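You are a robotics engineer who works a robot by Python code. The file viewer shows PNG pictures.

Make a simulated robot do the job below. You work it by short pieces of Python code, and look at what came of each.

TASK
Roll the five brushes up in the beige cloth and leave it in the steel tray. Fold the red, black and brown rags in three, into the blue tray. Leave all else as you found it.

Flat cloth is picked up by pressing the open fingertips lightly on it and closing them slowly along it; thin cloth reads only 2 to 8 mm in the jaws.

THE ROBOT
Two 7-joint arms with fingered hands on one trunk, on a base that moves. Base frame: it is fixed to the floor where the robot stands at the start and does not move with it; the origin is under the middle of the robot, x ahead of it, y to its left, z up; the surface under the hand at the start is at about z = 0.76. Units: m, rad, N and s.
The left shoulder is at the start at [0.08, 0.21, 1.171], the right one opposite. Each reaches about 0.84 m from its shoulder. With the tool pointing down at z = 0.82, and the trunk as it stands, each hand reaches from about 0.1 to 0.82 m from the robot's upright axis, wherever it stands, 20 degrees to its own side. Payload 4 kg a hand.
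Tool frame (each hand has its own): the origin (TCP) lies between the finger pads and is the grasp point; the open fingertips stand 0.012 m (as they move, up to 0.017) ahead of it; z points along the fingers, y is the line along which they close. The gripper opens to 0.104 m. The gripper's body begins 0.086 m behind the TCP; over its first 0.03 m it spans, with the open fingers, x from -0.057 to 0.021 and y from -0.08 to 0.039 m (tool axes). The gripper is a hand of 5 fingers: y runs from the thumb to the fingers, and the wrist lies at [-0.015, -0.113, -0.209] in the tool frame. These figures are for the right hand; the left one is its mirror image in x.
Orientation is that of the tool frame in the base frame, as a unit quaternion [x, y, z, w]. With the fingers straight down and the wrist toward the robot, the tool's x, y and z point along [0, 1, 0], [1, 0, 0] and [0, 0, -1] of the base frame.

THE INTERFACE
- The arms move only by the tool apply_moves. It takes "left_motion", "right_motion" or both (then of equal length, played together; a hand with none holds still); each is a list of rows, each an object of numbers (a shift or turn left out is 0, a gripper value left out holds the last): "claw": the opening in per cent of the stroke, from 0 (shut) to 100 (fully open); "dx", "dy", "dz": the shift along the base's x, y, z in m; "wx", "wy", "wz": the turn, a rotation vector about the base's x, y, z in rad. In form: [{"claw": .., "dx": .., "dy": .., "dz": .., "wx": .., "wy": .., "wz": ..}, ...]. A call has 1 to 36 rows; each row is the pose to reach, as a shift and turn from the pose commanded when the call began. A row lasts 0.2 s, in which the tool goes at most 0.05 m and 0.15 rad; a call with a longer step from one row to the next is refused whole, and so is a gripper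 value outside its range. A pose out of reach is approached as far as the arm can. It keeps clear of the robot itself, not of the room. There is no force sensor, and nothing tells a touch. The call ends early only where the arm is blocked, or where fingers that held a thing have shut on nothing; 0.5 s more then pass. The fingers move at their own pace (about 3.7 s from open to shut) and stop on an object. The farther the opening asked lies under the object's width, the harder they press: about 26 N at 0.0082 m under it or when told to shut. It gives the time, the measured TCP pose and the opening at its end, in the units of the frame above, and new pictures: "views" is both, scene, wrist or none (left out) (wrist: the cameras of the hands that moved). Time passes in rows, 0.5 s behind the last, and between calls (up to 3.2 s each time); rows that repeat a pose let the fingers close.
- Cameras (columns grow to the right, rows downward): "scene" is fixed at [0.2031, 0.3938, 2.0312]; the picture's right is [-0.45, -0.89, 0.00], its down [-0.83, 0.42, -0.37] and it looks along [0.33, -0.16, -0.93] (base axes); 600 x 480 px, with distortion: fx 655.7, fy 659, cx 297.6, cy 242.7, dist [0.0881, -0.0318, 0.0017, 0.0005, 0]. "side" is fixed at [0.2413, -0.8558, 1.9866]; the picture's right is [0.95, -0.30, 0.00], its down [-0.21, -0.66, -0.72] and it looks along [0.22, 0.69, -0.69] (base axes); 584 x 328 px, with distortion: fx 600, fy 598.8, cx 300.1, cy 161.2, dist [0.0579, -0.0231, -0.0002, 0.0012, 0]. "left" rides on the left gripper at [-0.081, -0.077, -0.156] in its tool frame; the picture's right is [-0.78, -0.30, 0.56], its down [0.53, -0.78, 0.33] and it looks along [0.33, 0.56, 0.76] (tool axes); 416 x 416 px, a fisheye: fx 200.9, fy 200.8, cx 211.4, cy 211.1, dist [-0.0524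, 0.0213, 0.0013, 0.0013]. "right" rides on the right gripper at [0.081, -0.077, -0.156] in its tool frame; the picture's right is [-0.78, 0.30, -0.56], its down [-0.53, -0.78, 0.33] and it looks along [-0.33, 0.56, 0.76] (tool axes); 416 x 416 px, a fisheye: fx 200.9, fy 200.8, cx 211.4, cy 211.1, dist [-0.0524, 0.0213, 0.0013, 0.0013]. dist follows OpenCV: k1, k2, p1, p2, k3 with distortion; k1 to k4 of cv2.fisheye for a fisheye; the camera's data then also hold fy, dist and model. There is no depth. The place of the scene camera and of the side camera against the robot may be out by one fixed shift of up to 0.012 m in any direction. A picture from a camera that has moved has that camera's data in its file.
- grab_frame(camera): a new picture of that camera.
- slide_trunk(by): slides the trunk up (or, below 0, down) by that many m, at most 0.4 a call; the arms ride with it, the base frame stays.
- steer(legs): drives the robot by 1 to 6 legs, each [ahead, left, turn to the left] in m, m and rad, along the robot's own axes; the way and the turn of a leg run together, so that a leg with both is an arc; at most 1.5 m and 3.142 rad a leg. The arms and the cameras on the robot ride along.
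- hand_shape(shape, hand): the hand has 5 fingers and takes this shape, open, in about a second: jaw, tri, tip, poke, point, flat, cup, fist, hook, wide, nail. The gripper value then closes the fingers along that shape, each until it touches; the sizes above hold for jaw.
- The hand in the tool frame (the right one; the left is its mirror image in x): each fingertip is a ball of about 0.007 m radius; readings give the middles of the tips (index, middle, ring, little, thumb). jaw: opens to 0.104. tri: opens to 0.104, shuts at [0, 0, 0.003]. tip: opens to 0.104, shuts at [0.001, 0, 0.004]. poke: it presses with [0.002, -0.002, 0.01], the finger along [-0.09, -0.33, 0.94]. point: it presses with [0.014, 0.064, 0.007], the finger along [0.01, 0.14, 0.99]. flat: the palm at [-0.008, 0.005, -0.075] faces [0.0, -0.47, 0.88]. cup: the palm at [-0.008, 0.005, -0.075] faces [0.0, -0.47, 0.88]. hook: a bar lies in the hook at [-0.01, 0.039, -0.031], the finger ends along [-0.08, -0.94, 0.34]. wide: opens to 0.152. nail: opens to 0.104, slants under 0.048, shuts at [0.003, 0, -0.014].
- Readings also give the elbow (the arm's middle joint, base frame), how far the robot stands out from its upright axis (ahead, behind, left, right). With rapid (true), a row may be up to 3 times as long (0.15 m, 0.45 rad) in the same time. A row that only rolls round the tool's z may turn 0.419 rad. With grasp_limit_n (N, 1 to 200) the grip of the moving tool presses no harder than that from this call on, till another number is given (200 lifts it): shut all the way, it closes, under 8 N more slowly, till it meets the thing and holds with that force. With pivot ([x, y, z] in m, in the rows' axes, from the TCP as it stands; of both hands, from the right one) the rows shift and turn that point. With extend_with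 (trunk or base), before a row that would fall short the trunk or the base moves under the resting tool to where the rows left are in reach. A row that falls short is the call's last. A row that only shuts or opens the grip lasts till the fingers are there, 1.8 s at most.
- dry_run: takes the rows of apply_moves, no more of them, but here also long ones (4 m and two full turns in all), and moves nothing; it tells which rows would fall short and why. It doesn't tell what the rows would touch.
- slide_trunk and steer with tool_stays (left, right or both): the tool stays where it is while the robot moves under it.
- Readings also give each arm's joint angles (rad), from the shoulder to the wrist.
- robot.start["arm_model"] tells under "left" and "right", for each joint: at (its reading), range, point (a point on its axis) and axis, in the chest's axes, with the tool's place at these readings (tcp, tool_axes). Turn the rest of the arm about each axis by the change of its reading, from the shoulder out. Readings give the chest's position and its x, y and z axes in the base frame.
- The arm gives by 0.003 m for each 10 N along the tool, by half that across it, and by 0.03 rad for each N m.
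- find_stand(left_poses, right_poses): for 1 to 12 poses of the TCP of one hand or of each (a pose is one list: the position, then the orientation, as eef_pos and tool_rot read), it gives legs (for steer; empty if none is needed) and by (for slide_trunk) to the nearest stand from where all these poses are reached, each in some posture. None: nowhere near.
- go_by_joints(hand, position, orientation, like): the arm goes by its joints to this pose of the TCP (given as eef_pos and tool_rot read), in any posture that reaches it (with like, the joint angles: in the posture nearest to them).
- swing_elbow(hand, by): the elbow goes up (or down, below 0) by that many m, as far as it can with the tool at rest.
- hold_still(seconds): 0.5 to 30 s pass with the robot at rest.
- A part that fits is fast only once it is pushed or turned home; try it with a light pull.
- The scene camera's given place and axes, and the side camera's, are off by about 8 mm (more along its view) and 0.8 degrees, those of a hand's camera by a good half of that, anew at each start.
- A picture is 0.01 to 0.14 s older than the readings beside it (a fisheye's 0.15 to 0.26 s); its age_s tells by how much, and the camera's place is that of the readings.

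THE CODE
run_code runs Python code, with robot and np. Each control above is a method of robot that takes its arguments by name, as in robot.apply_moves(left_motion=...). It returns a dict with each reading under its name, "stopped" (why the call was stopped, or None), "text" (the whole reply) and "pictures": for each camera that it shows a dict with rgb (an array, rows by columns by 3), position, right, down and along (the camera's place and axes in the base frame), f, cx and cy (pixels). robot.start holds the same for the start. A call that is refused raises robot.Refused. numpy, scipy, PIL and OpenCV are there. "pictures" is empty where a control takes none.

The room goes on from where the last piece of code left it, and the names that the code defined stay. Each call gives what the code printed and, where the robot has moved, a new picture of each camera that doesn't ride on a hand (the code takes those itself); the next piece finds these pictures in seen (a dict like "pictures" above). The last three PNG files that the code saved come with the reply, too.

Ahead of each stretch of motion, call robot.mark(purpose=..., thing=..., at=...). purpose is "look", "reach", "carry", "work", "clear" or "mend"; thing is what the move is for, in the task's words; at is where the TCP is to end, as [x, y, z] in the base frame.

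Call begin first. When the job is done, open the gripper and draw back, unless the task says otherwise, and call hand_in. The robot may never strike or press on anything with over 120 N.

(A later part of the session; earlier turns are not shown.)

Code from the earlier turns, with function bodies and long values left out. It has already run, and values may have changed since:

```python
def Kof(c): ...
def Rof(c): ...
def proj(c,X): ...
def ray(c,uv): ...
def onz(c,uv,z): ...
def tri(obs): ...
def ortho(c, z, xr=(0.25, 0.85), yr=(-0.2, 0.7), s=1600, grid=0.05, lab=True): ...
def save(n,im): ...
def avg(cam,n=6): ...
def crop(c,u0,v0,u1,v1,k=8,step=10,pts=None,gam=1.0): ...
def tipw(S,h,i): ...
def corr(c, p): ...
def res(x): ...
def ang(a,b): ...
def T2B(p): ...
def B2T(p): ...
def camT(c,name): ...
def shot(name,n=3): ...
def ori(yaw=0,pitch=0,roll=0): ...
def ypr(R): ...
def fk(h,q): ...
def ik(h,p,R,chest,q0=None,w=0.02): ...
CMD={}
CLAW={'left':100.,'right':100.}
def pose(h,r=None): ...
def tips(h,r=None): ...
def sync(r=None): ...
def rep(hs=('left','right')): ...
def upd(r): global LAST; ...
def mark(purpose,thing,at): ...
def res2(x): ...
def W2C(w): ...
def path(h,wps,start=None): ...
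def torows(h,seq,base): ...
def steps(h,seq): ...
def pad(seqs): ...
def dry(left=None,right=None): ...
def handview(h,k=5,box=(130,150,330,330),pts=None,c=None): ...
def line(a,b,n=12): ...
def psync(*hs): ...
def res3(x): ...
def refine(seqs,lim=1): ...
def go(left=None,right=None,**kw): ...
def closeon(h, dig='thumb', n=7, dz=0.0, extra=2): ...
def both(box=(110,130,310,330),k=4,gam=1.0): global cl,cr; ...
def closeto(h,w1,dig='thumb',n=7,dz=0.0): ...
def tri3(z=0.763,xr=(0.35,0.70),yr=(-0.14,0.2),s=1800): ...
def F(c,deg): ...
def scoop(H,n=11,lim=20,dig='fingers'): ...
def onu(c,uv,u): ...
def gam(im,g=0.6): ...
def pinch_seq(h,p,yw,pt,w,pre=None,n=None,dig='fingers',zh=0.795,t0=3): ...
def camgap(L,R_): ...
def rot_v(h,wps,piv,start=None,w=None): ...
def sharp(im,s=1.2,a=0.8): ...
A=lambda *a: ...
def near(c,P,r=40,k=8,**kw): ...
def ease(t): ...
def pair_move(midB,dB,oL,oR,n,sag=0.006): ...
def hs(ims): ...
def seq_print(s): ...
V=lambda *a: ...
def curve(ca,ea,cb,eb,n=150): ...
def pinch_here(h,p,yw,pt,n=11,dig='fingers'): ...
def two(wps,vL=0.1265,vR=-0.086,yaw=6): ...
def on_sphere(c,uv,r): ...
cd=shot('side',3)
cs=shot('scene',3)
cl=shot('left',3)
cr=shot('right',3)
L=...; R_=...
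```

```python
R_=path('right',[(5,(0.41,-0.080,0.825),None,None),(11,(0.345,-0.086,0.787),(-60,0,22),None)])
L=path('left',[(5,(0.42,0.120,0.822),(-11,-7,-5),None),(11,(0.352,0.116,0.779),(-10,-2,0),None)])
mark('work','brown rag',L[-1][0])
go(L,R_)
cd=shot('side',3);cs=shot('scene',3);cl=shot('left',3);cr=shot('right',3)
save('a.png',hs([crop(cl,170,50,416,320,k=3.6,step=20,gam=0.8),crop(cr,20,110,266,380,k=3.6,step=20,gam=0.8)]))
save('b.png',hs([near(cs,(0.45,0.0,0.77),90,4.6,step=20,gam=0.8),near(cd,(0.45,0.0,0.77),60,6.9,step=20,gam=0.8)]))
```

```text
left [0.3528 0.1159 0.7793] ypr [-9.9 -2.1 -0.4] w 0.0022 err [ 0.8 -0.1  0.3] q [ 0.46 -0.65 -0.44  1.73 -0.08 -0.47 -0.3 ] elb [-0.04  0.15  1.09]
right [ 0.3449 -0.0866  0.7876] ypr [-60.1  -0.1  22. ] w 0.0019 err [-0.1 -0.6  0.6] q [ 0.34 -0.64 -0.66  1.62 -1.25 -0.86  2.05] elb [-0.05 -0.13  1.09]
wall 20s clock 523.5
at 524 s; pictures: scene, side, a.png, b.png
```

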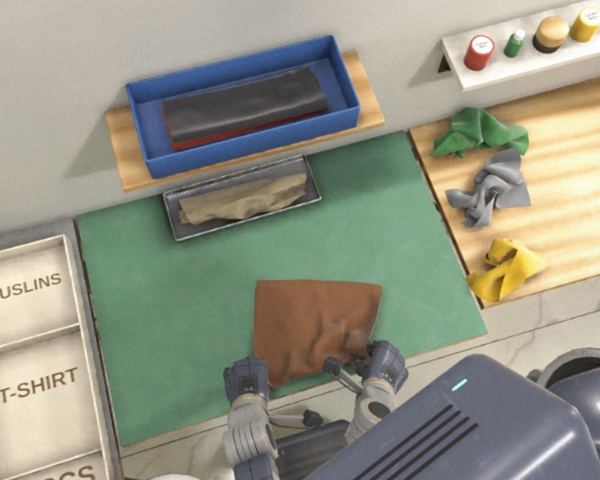

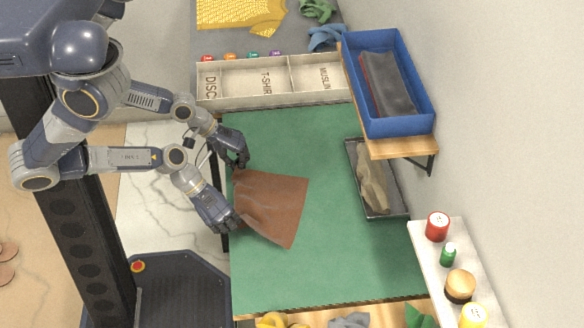

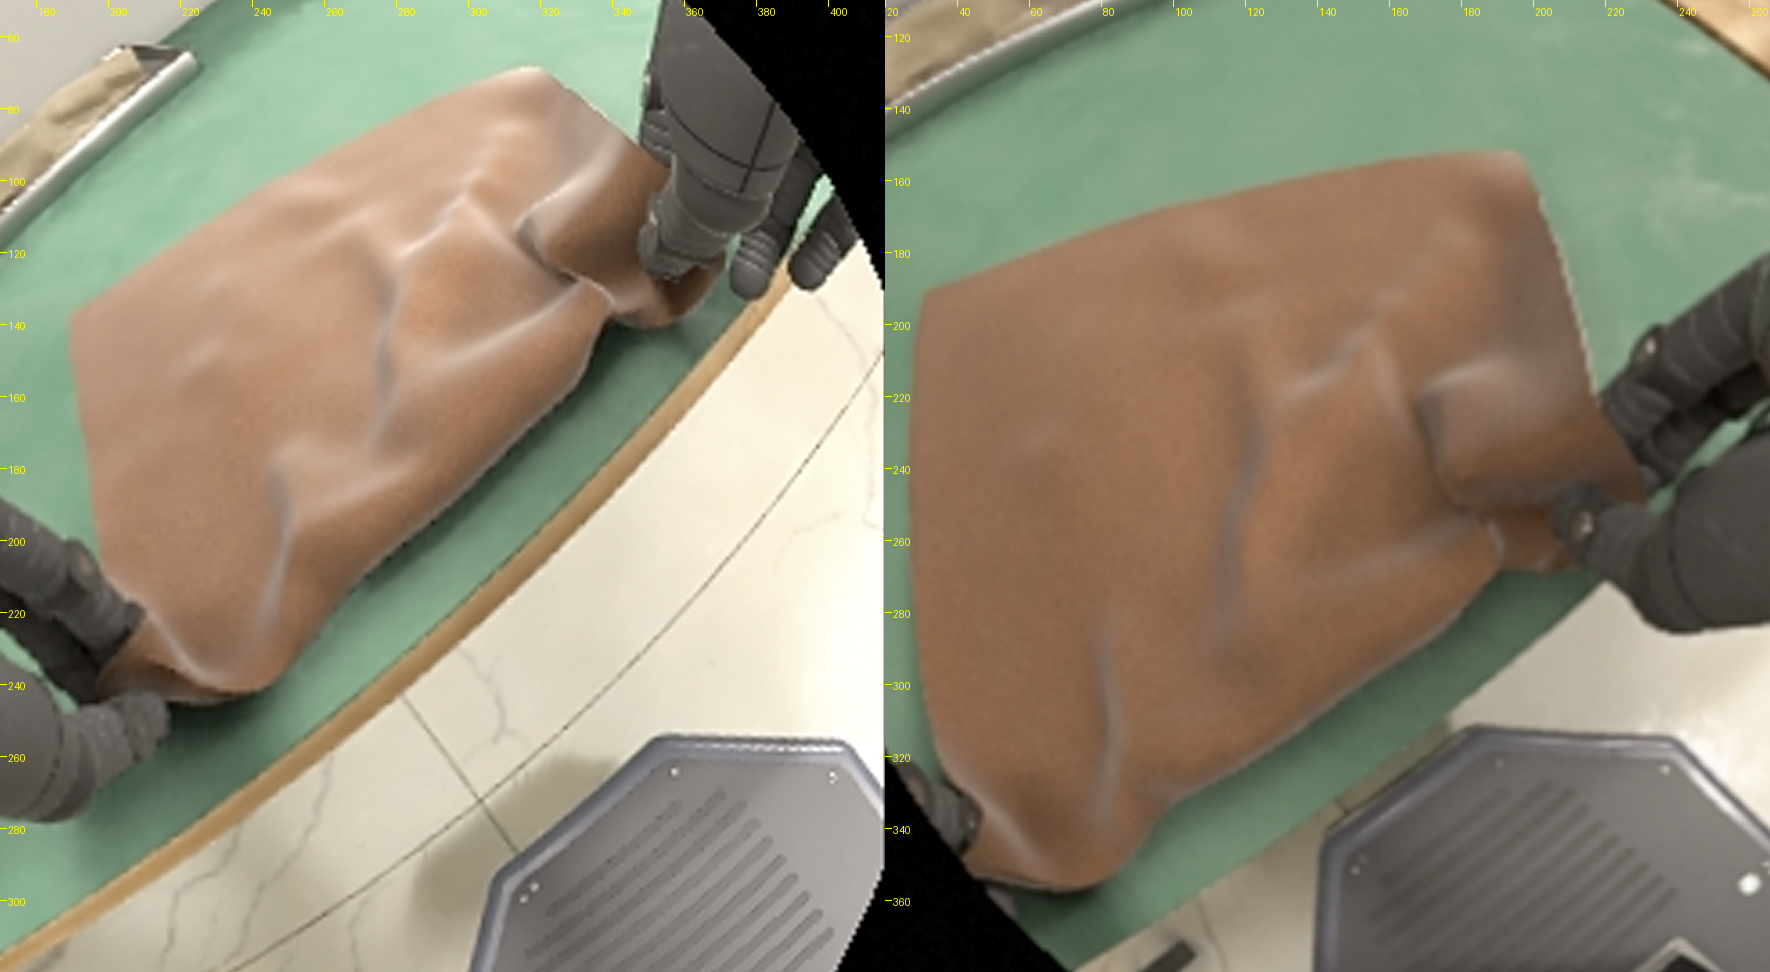

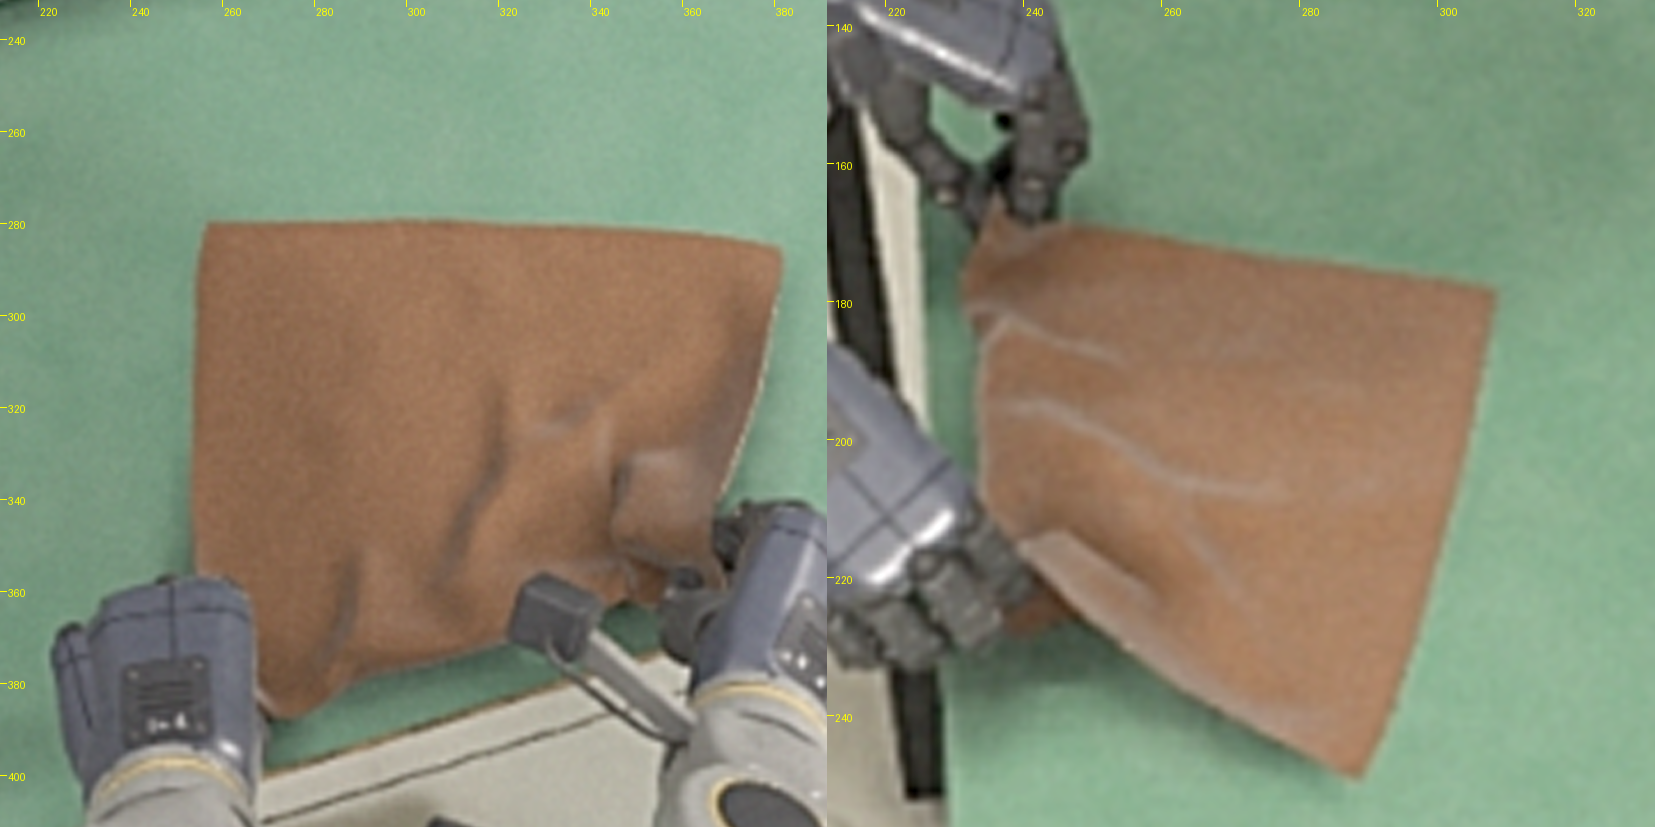

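```python
FL=onz(cs,A(256.5,280),0.762)[0];FR=onz(cs,A(381.8,286),0.764)[0]
print(FL,FR,np.linalg.norm(FL-FR))
ev=(FL-FR);ev[2]=0;ev/=np.linalg.norm(ev);eu=V(ev[1],-ev[0],0);an=np.degrees(np.arctan2(eu[1],eu[0]));print('angle',an)
pL=FL-0.079*eu-0.020*ev;pR=FR-0.079*eu+0.022*ev;print(pL,pR)
L=path('left',[(4,(0.341,0.122,0.780),None,0.030),(7,(0.341,0.132,0.820),None,0.036),(11,(0.41,0.115,0.84),(-15,-2),None),(17,np.r_[pL[:2],0.805],(an-5,-1.8),0.042)])
R_=path('right',[(4,(0.348,-0.101,0.789),None,0.030),(7,(0.350,-0.115,0.835),None,0.036),(11,(0.375,-0.125,0.85),(-40,-1,12),None),(17,np.r_[pR[:2],0.812],(an+5,-1.8,0),0.042)])
print(camgap(L,R_));dry(L,R_)
```

```text
[0.5606 0.0625 0.762 ] [ 0.4758 -0.1775  0.764 ] 0.2545505387781158
angle -19.44553944231014
[0.4794 0.0699 0.762 ] [ 0.4086 -0.1305  0.764 ]
0.0658020302900194
{'left': array([0.024, 0.036]), 'right': array([0.021, 0.128])} 17
every row is in reach
left fingertips at the last pose, as now bent (base frame): [[0.541, 0.268, 0.801], [0.55, 0.283, 0.802], [0.556, 0.3, 0.805], [0.567, 0.311, 0.817], [0.537, 0.279, 0.804]]
right fingertips at the last pose, as now bent (base frame): [[0.443, 0.095, 0.809], [0.432, 0.082, 0.809], [0.422, 0.068, 0.812], [0.417, 0.055, 0.824], [0.43, 0.095, 0.811]]
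at 524 s; pictures: scene, side
```

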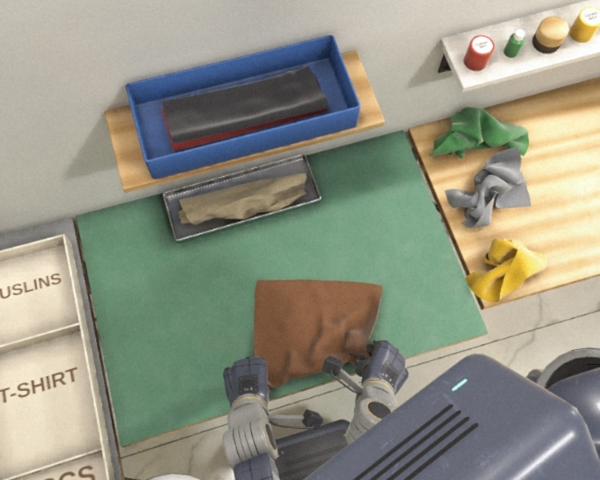

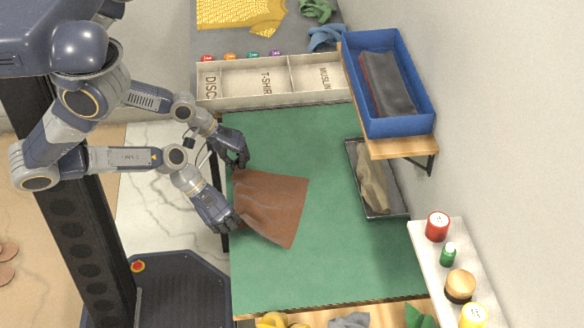

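```python
mark('reach','brown rag, side margins',np.r_[pL[:2],0.767])
go(L,R_)
cd=shot('side',4);cs=shot('scene',3);cl=shot('left',3);cr=shot('right',3)
save('a.png',hs([crop(cl,170,100,416,400,k=3.6,step=20,gam=0.8),crop(cr,6,100,252,400,k=3.6,step=20,gam=0.8)]))
save('b.png',hs([ortho(c,0.763,(0.27,0.60),(-0.20,0.16),1750,0.02) for c in (cs,cl,cr)]))
save('c.png',near(cd,(0.45,-0.02,0.77),60,8,step=20,gam=0.8))
```

```text
left [0.481  0.0699 0.8045] ypr [-24.4  -1.9   0.2] w 0.0409 err [ 1.6 -0.  -0.5] q [ 0.46 -0.1  -0.77  1.53  0.02 -0.79 -0.14] elb [0.09 0.23 1.02]
right [ 0.4096 -0.1305  0.812 ] ypr [-14.6  -2.    0.1] w 0.0418 err [ 0.9 -0.  -0. ] q [ 0.01 -0.4  -0.28  1.77 -0.54 -0.83  0.72] elb [-0.   -0.19  1.05]
wall 8s clock 527.8
at 528 s; pictures: scene, side, a.png, b.png, c.png
```

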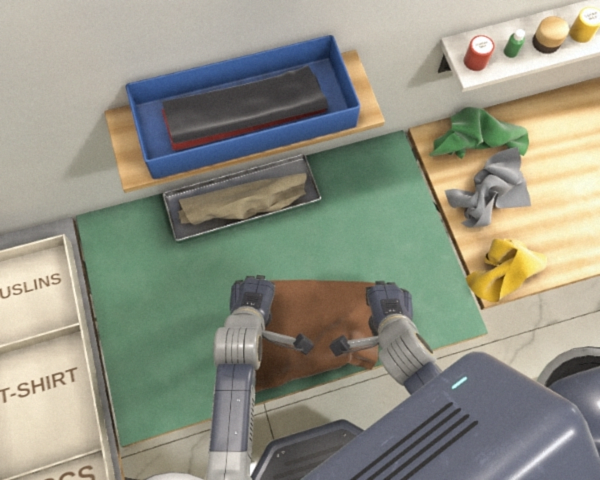

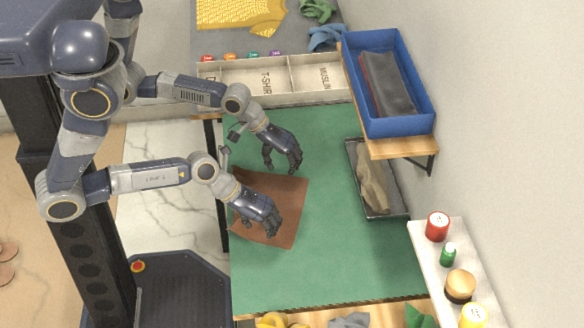

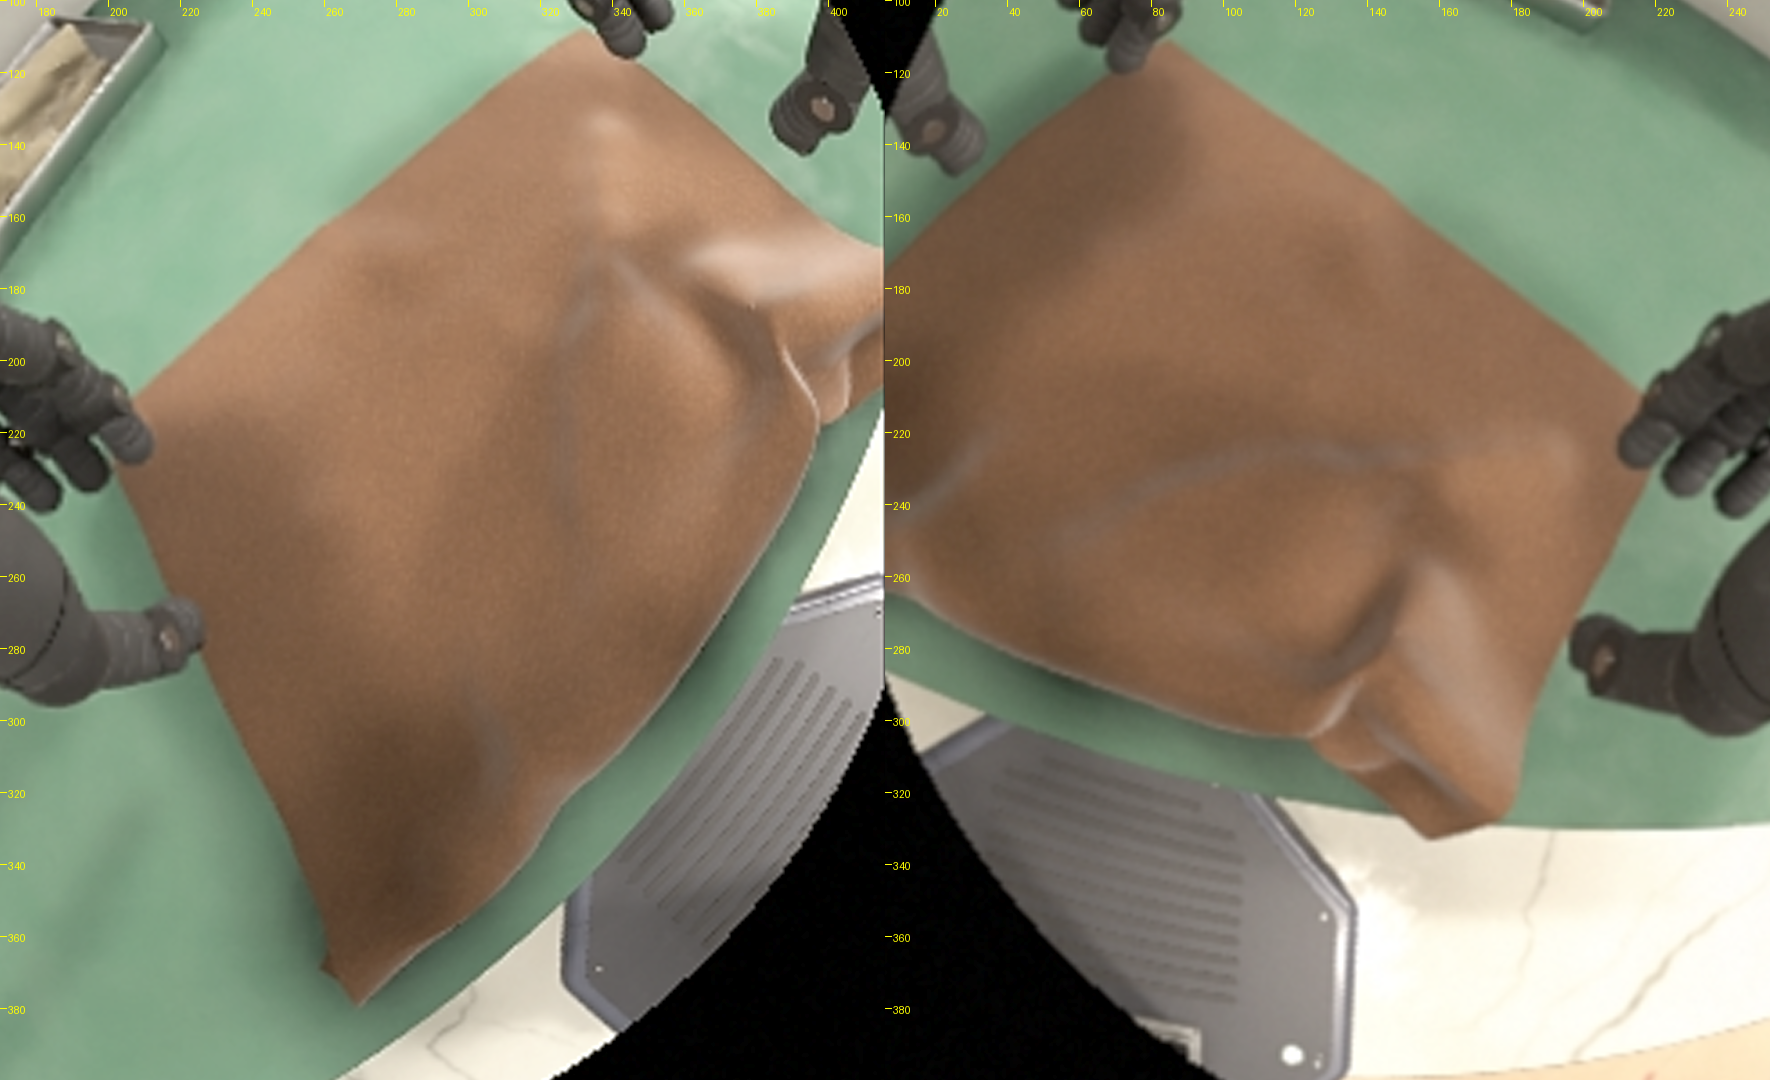

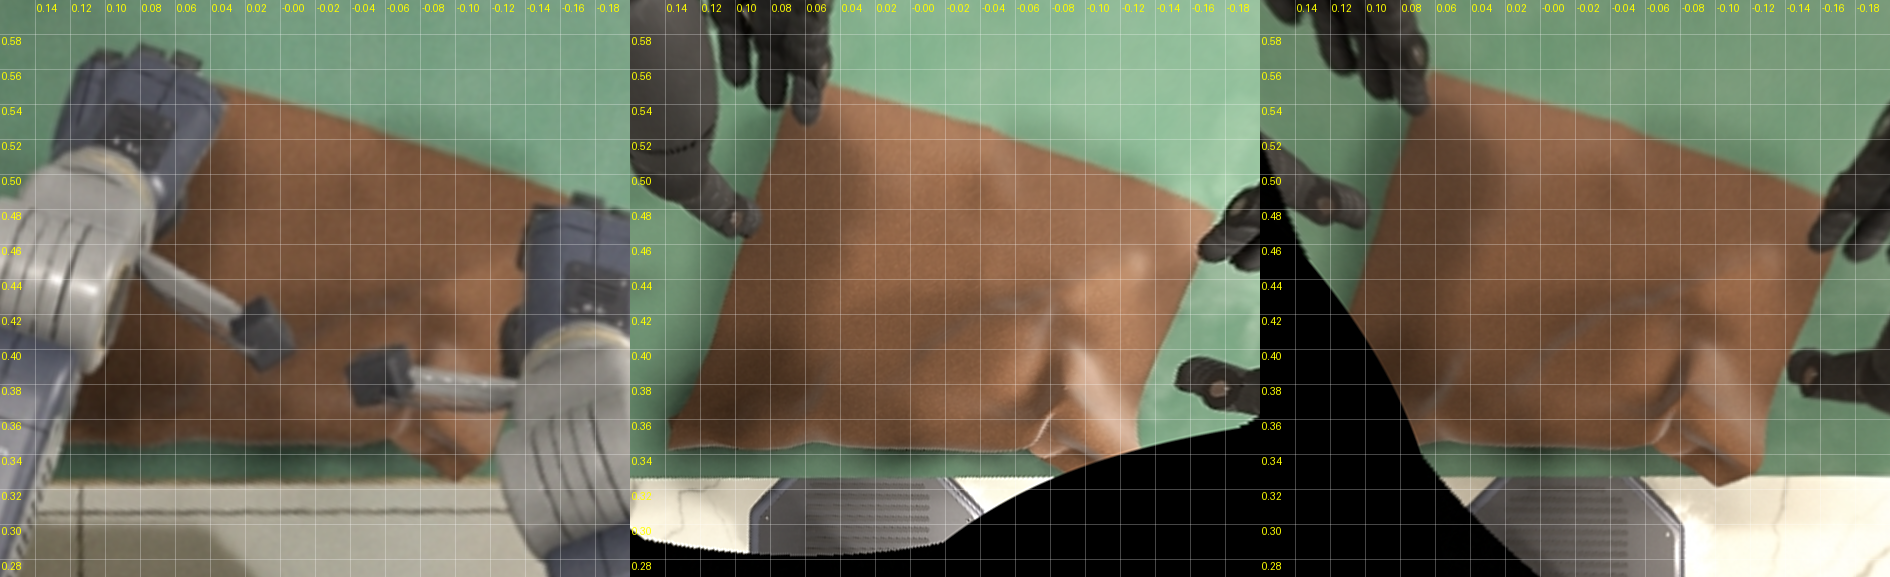

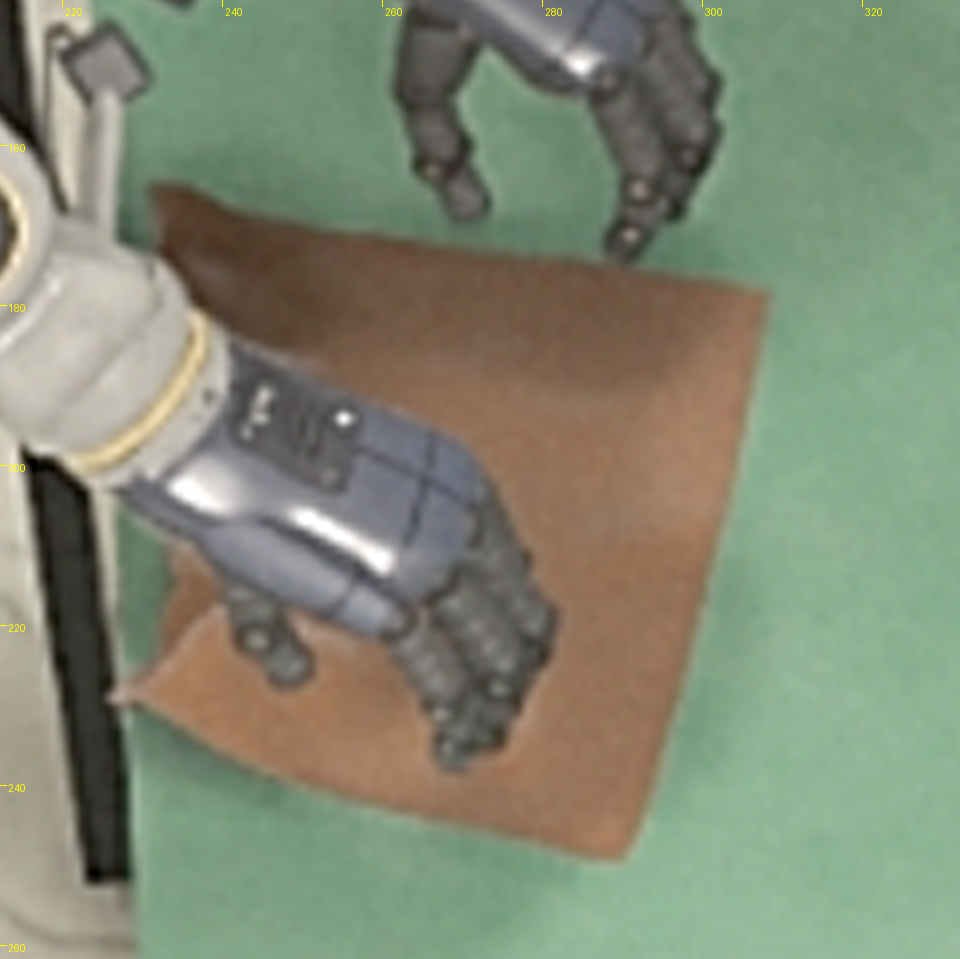

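```python
def pinch_here(h,p,yw,pt,n=11,dig='fingers',t=3):
    p=V(*p)
    s=path(h,[(t,np.r_[p[:2],p[2]+0.008],(yw,pt),None),(t+2,p,None,None)])
    c0,k0=CMD[h],CLAW[h];CMD[h]=(s[-1][0],s[-1][1]);CLAW[h]=s[-1][2]
    s+=closeto(h,0.0,dig,n);CMD[h],CLAW[h]=c0,k0
    return s
L=pinch_here('left',(0.4795,0.0690,0.7668),-26,-1.9,t=4);R_=pinch_here('right',(0.4120,-0.1265,0.7672),-19,-1.9,t=4)
print(camgap(L,R_))
go(L,R_,grasp_limit_n=12)
cl=shot('left',3);cr=shot('right',3)
save('a.png',hs([crop(cl,170,100,416,400,k=3.6,step=20,gam=0.8),crop(cr,6,100,252,400,k=3.6,step=20,gam=0.8)]))
save('b.png',hs([ortho(c,0.763,(0.27,0.60),(-0.20,0.16),1750,0.02) for c in (cl,cr)]))
```

```text
0.05368138915829041
left [0.4998 0.0598 0.7697] ypr [-25.9  -2.2  -0.3] w 0.0102 err [ 1.4 -0.   2.8] q [ 0.41  0.03 -0.81  1.33  0.08 -0.67 -0.08] elb [0.12 0.24 1.02]
right [ 0.4327 -0.1325  0.771 ] ypr [-18.9  -2.1   0.2] w 0.0096 err [0.8 0.8 3.7] q [ 0.06 -0.28 -0.33  1.57 -0.62 -0.78  0.89] elb [ 0.03 -0.19  1.04]
wall 12s clock 531.6
at 532 s; pictures: scene, side, a.png, b.png
```

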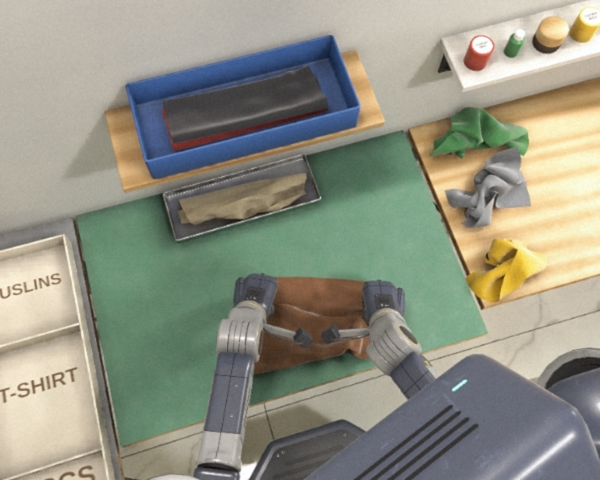

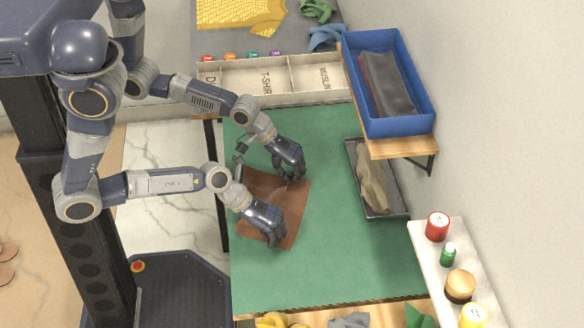

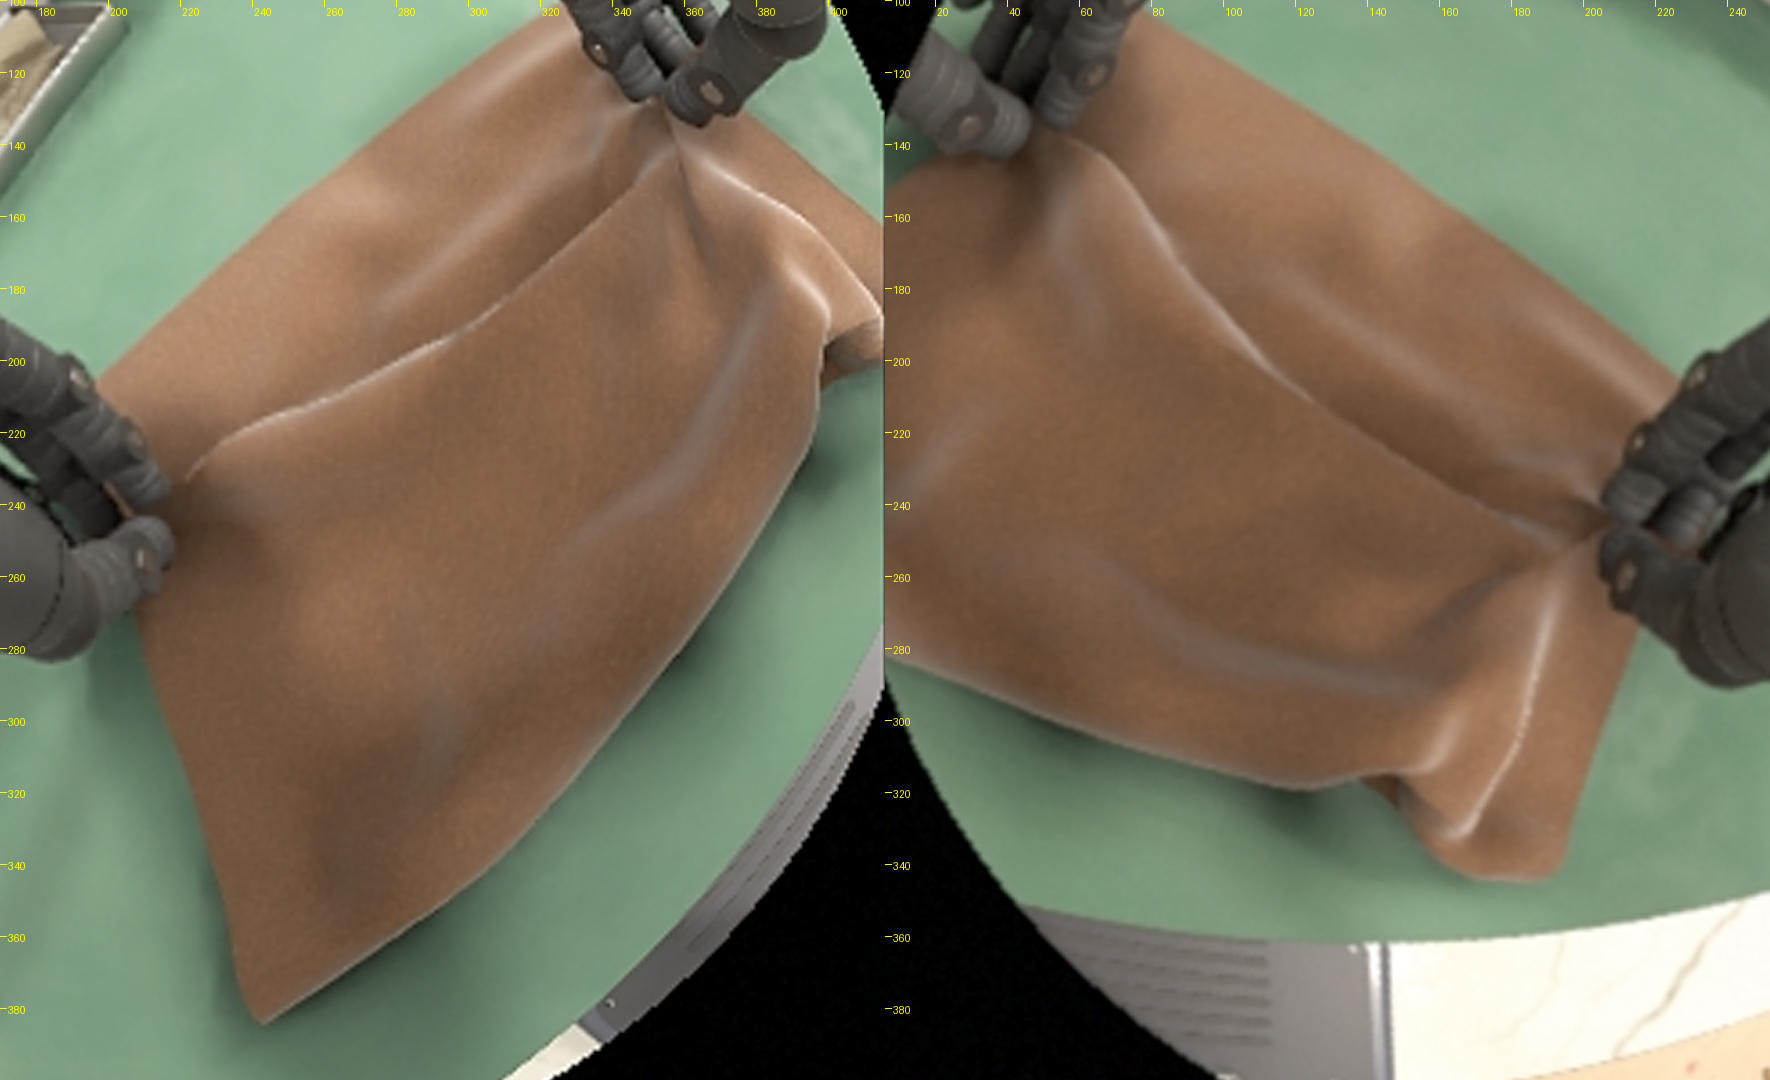

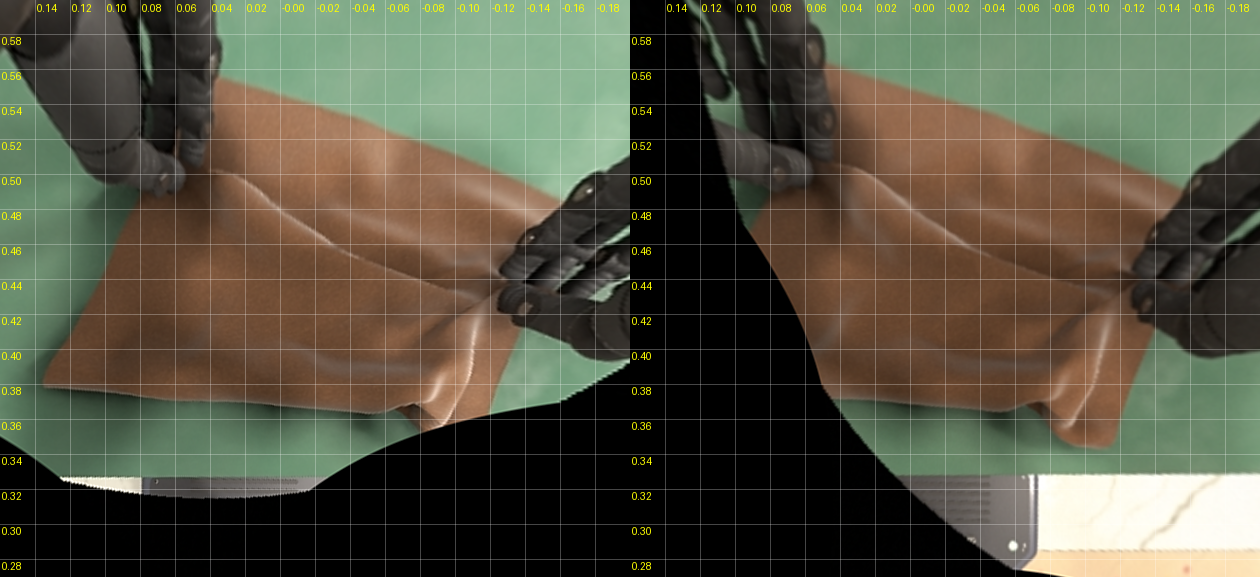

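```python
L=path('left',[(4,(0.502,0.061,0.805),(-25,-3),None),(11,(0.527,0.092,0.96),(-16,-12),None),(18,(0.56,0.1235,1.15),(-7,-22),None)])
R_=path('right',[(4,(0.438,-0.132,0.805),(-17,-3),None),(11,(0.495,-0.110,0.96),(-5,-12),None),(18,(0.56,-0.0825,1.15),(7,-22),None)])
print(camgap(L,R_),[round(float(np.linalg.norm(a[0]-b[0])),4) for a,b in zip(L,R_)])
mark('work','brown rag',L[-1][0])
go(L,R_)
cd=shot('side',3);cs=shot('scene',3);cl=shot('left',3);cr=shot('right',3);cd=shot('side',3);cs=shot('scene',3)
save('a.png',hs([crop(cl,170,100,416,400,k=3.6,step=20,gam=0.8),crop(cr,6,100,252,400,k=3.6,step=20,gam=0.8)]))
save('b.png',hs([near(cd,(0.56,0.03,1.05),60,7,step=10,gam=0.8),near(cs,(0.56,0.03,1.08),90,4.7,step=20,gam=0.8)]))
```

```text
0.05372473562593471 [0.2042, 0.204, 0.2037, 0.2033, 0.2031, 0.2029, 0.203, 0.2033, 0.2037, 0.2042, 0.2045, 0.2047, 0.2049, 0.2051, 0.2053, 0.2057, 0.2059, 0.206]
left [0.5609 0.1233 1.1495] ypr [ -7.  -21.6  -0.2] w 0.0087 err [ 0.9 -0.2 -0.5] q [ 0.32  0.54 -0.7   2.14  0.02 -1.57  0.39] elb [0.27 0.29 1.05]
right [ 0.5604 -0.0818  1.1506] ypr [  7.3 -22.    0.1] w 0.0077 err [0.4 0.7 0.6] q [-0.03  0.45 -0.28  2.13 -0.06 -1.55  0.18] elb [ 0.25 -0.19  1.04]
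wall 22s clock 536.4
at 538 s; pictures: scene, side, a.png, b.png
```

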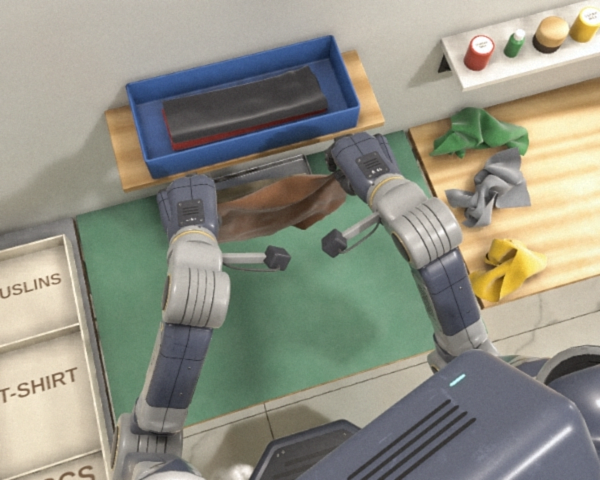

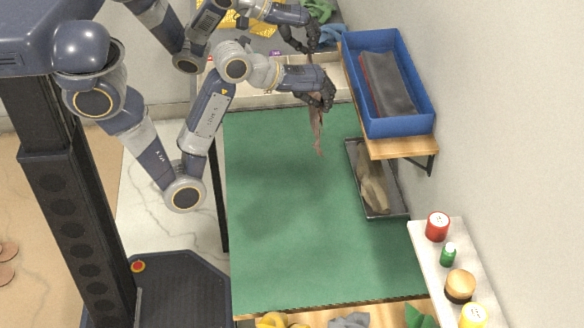

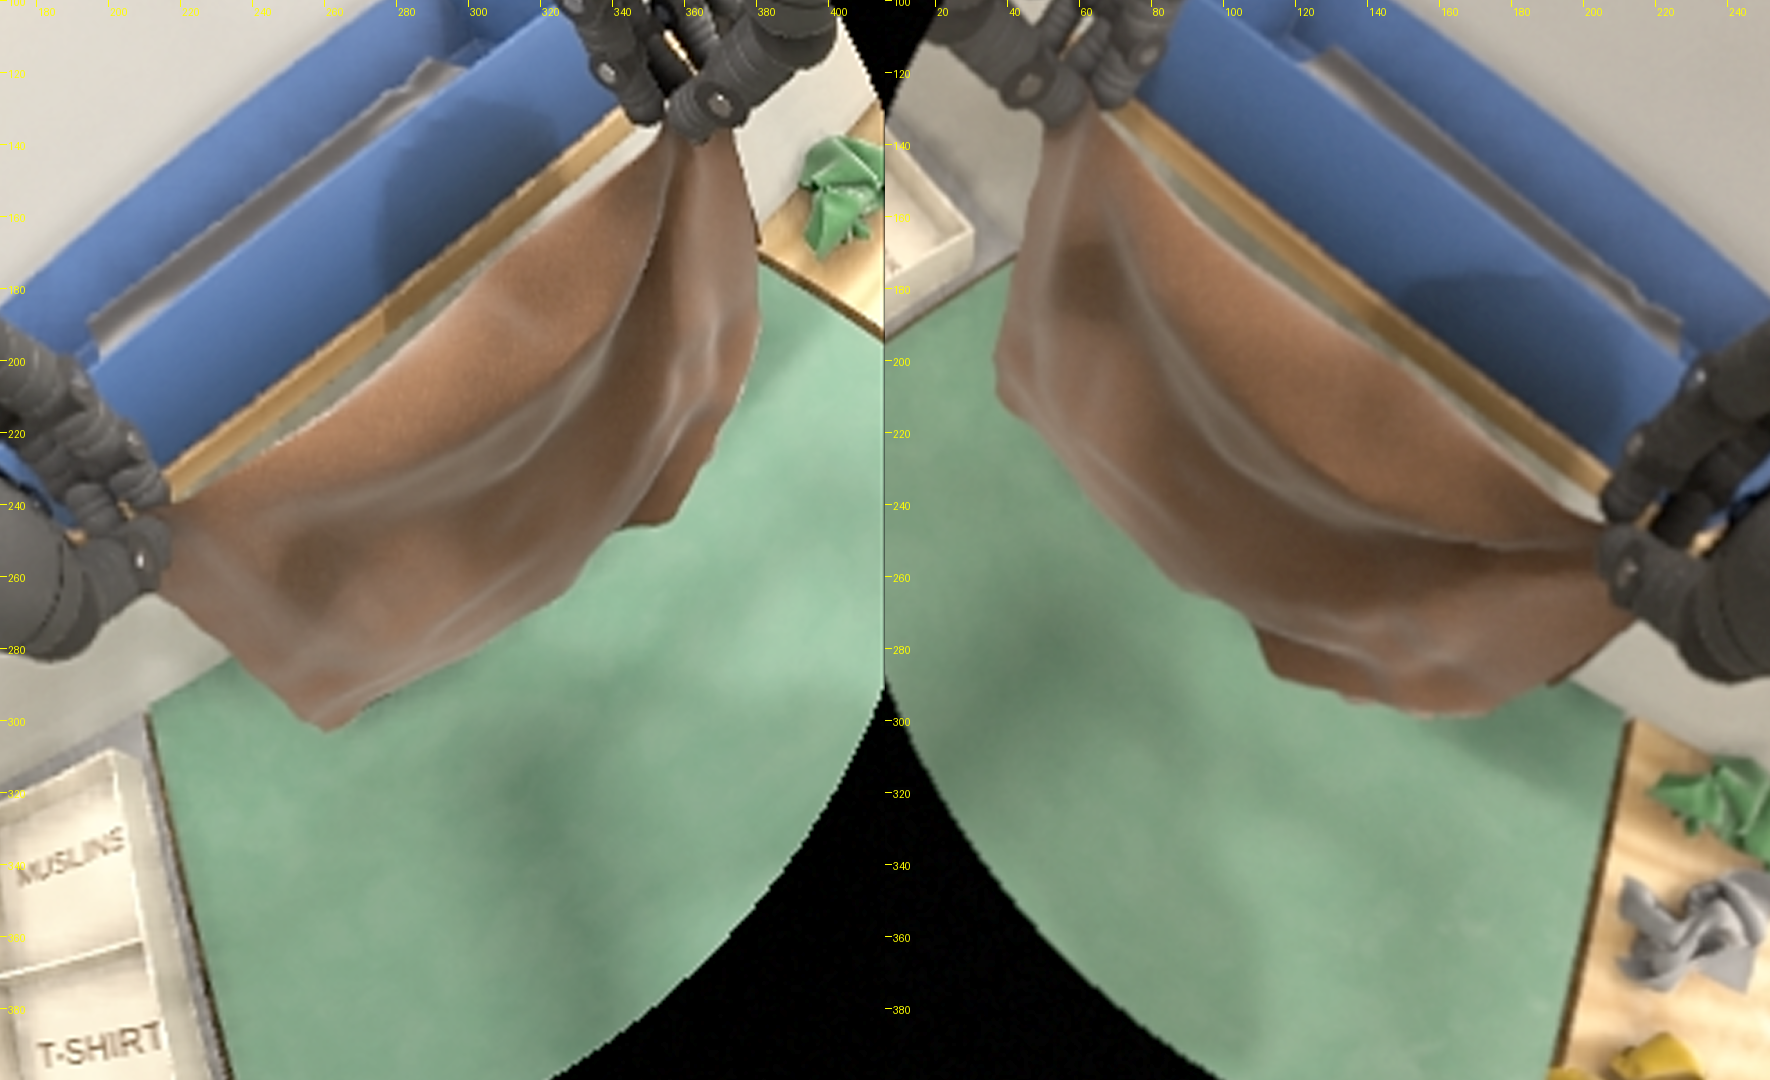

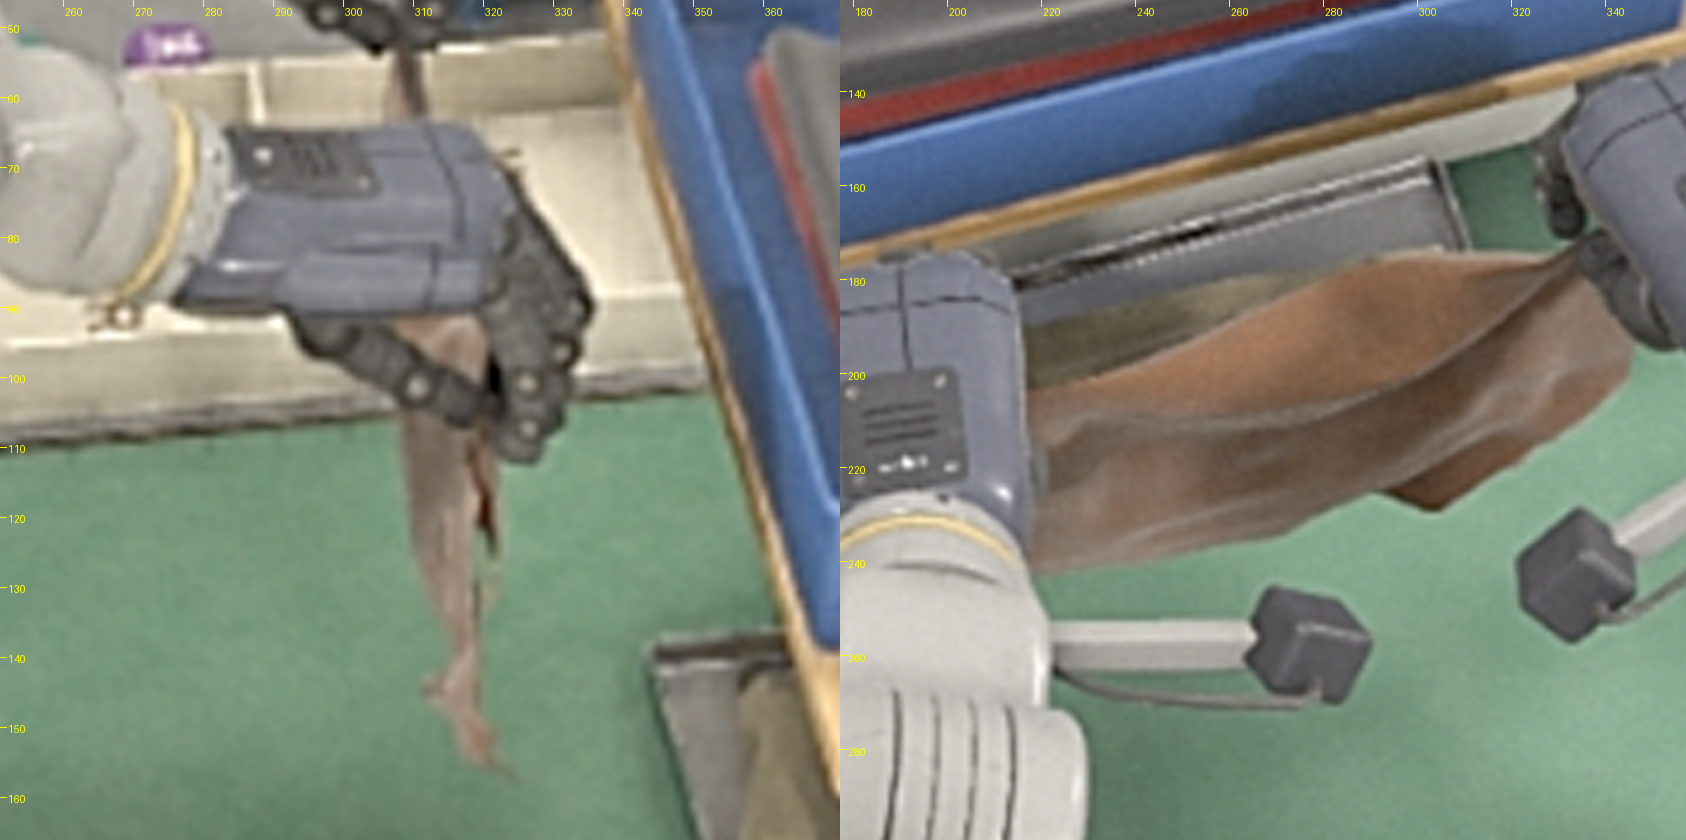

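```python
cl=shot('left',6);cr=shot('right',6);cs=shot('scene',6);cd=shot('side',6)
save('a.png',crop(sharp(cl['rgb']),235,165,395,315,k=8,step=10,gam=0.7))
save('b.png',crop(sharp(cr['rgb']),25,170,215,315,k=8,step=10,gam=0.7))
save('c.png',hs([crop(sharp(cs['rgb']),210,165,355,250,k=8,step=10,gam=0.7),crop(sharp(cd['rgb']),295,105,340,165,k=11.4,step=10,gam=0.7)]))
```

```text
at 538 s; pictures: a.png, b.png, c.png
```

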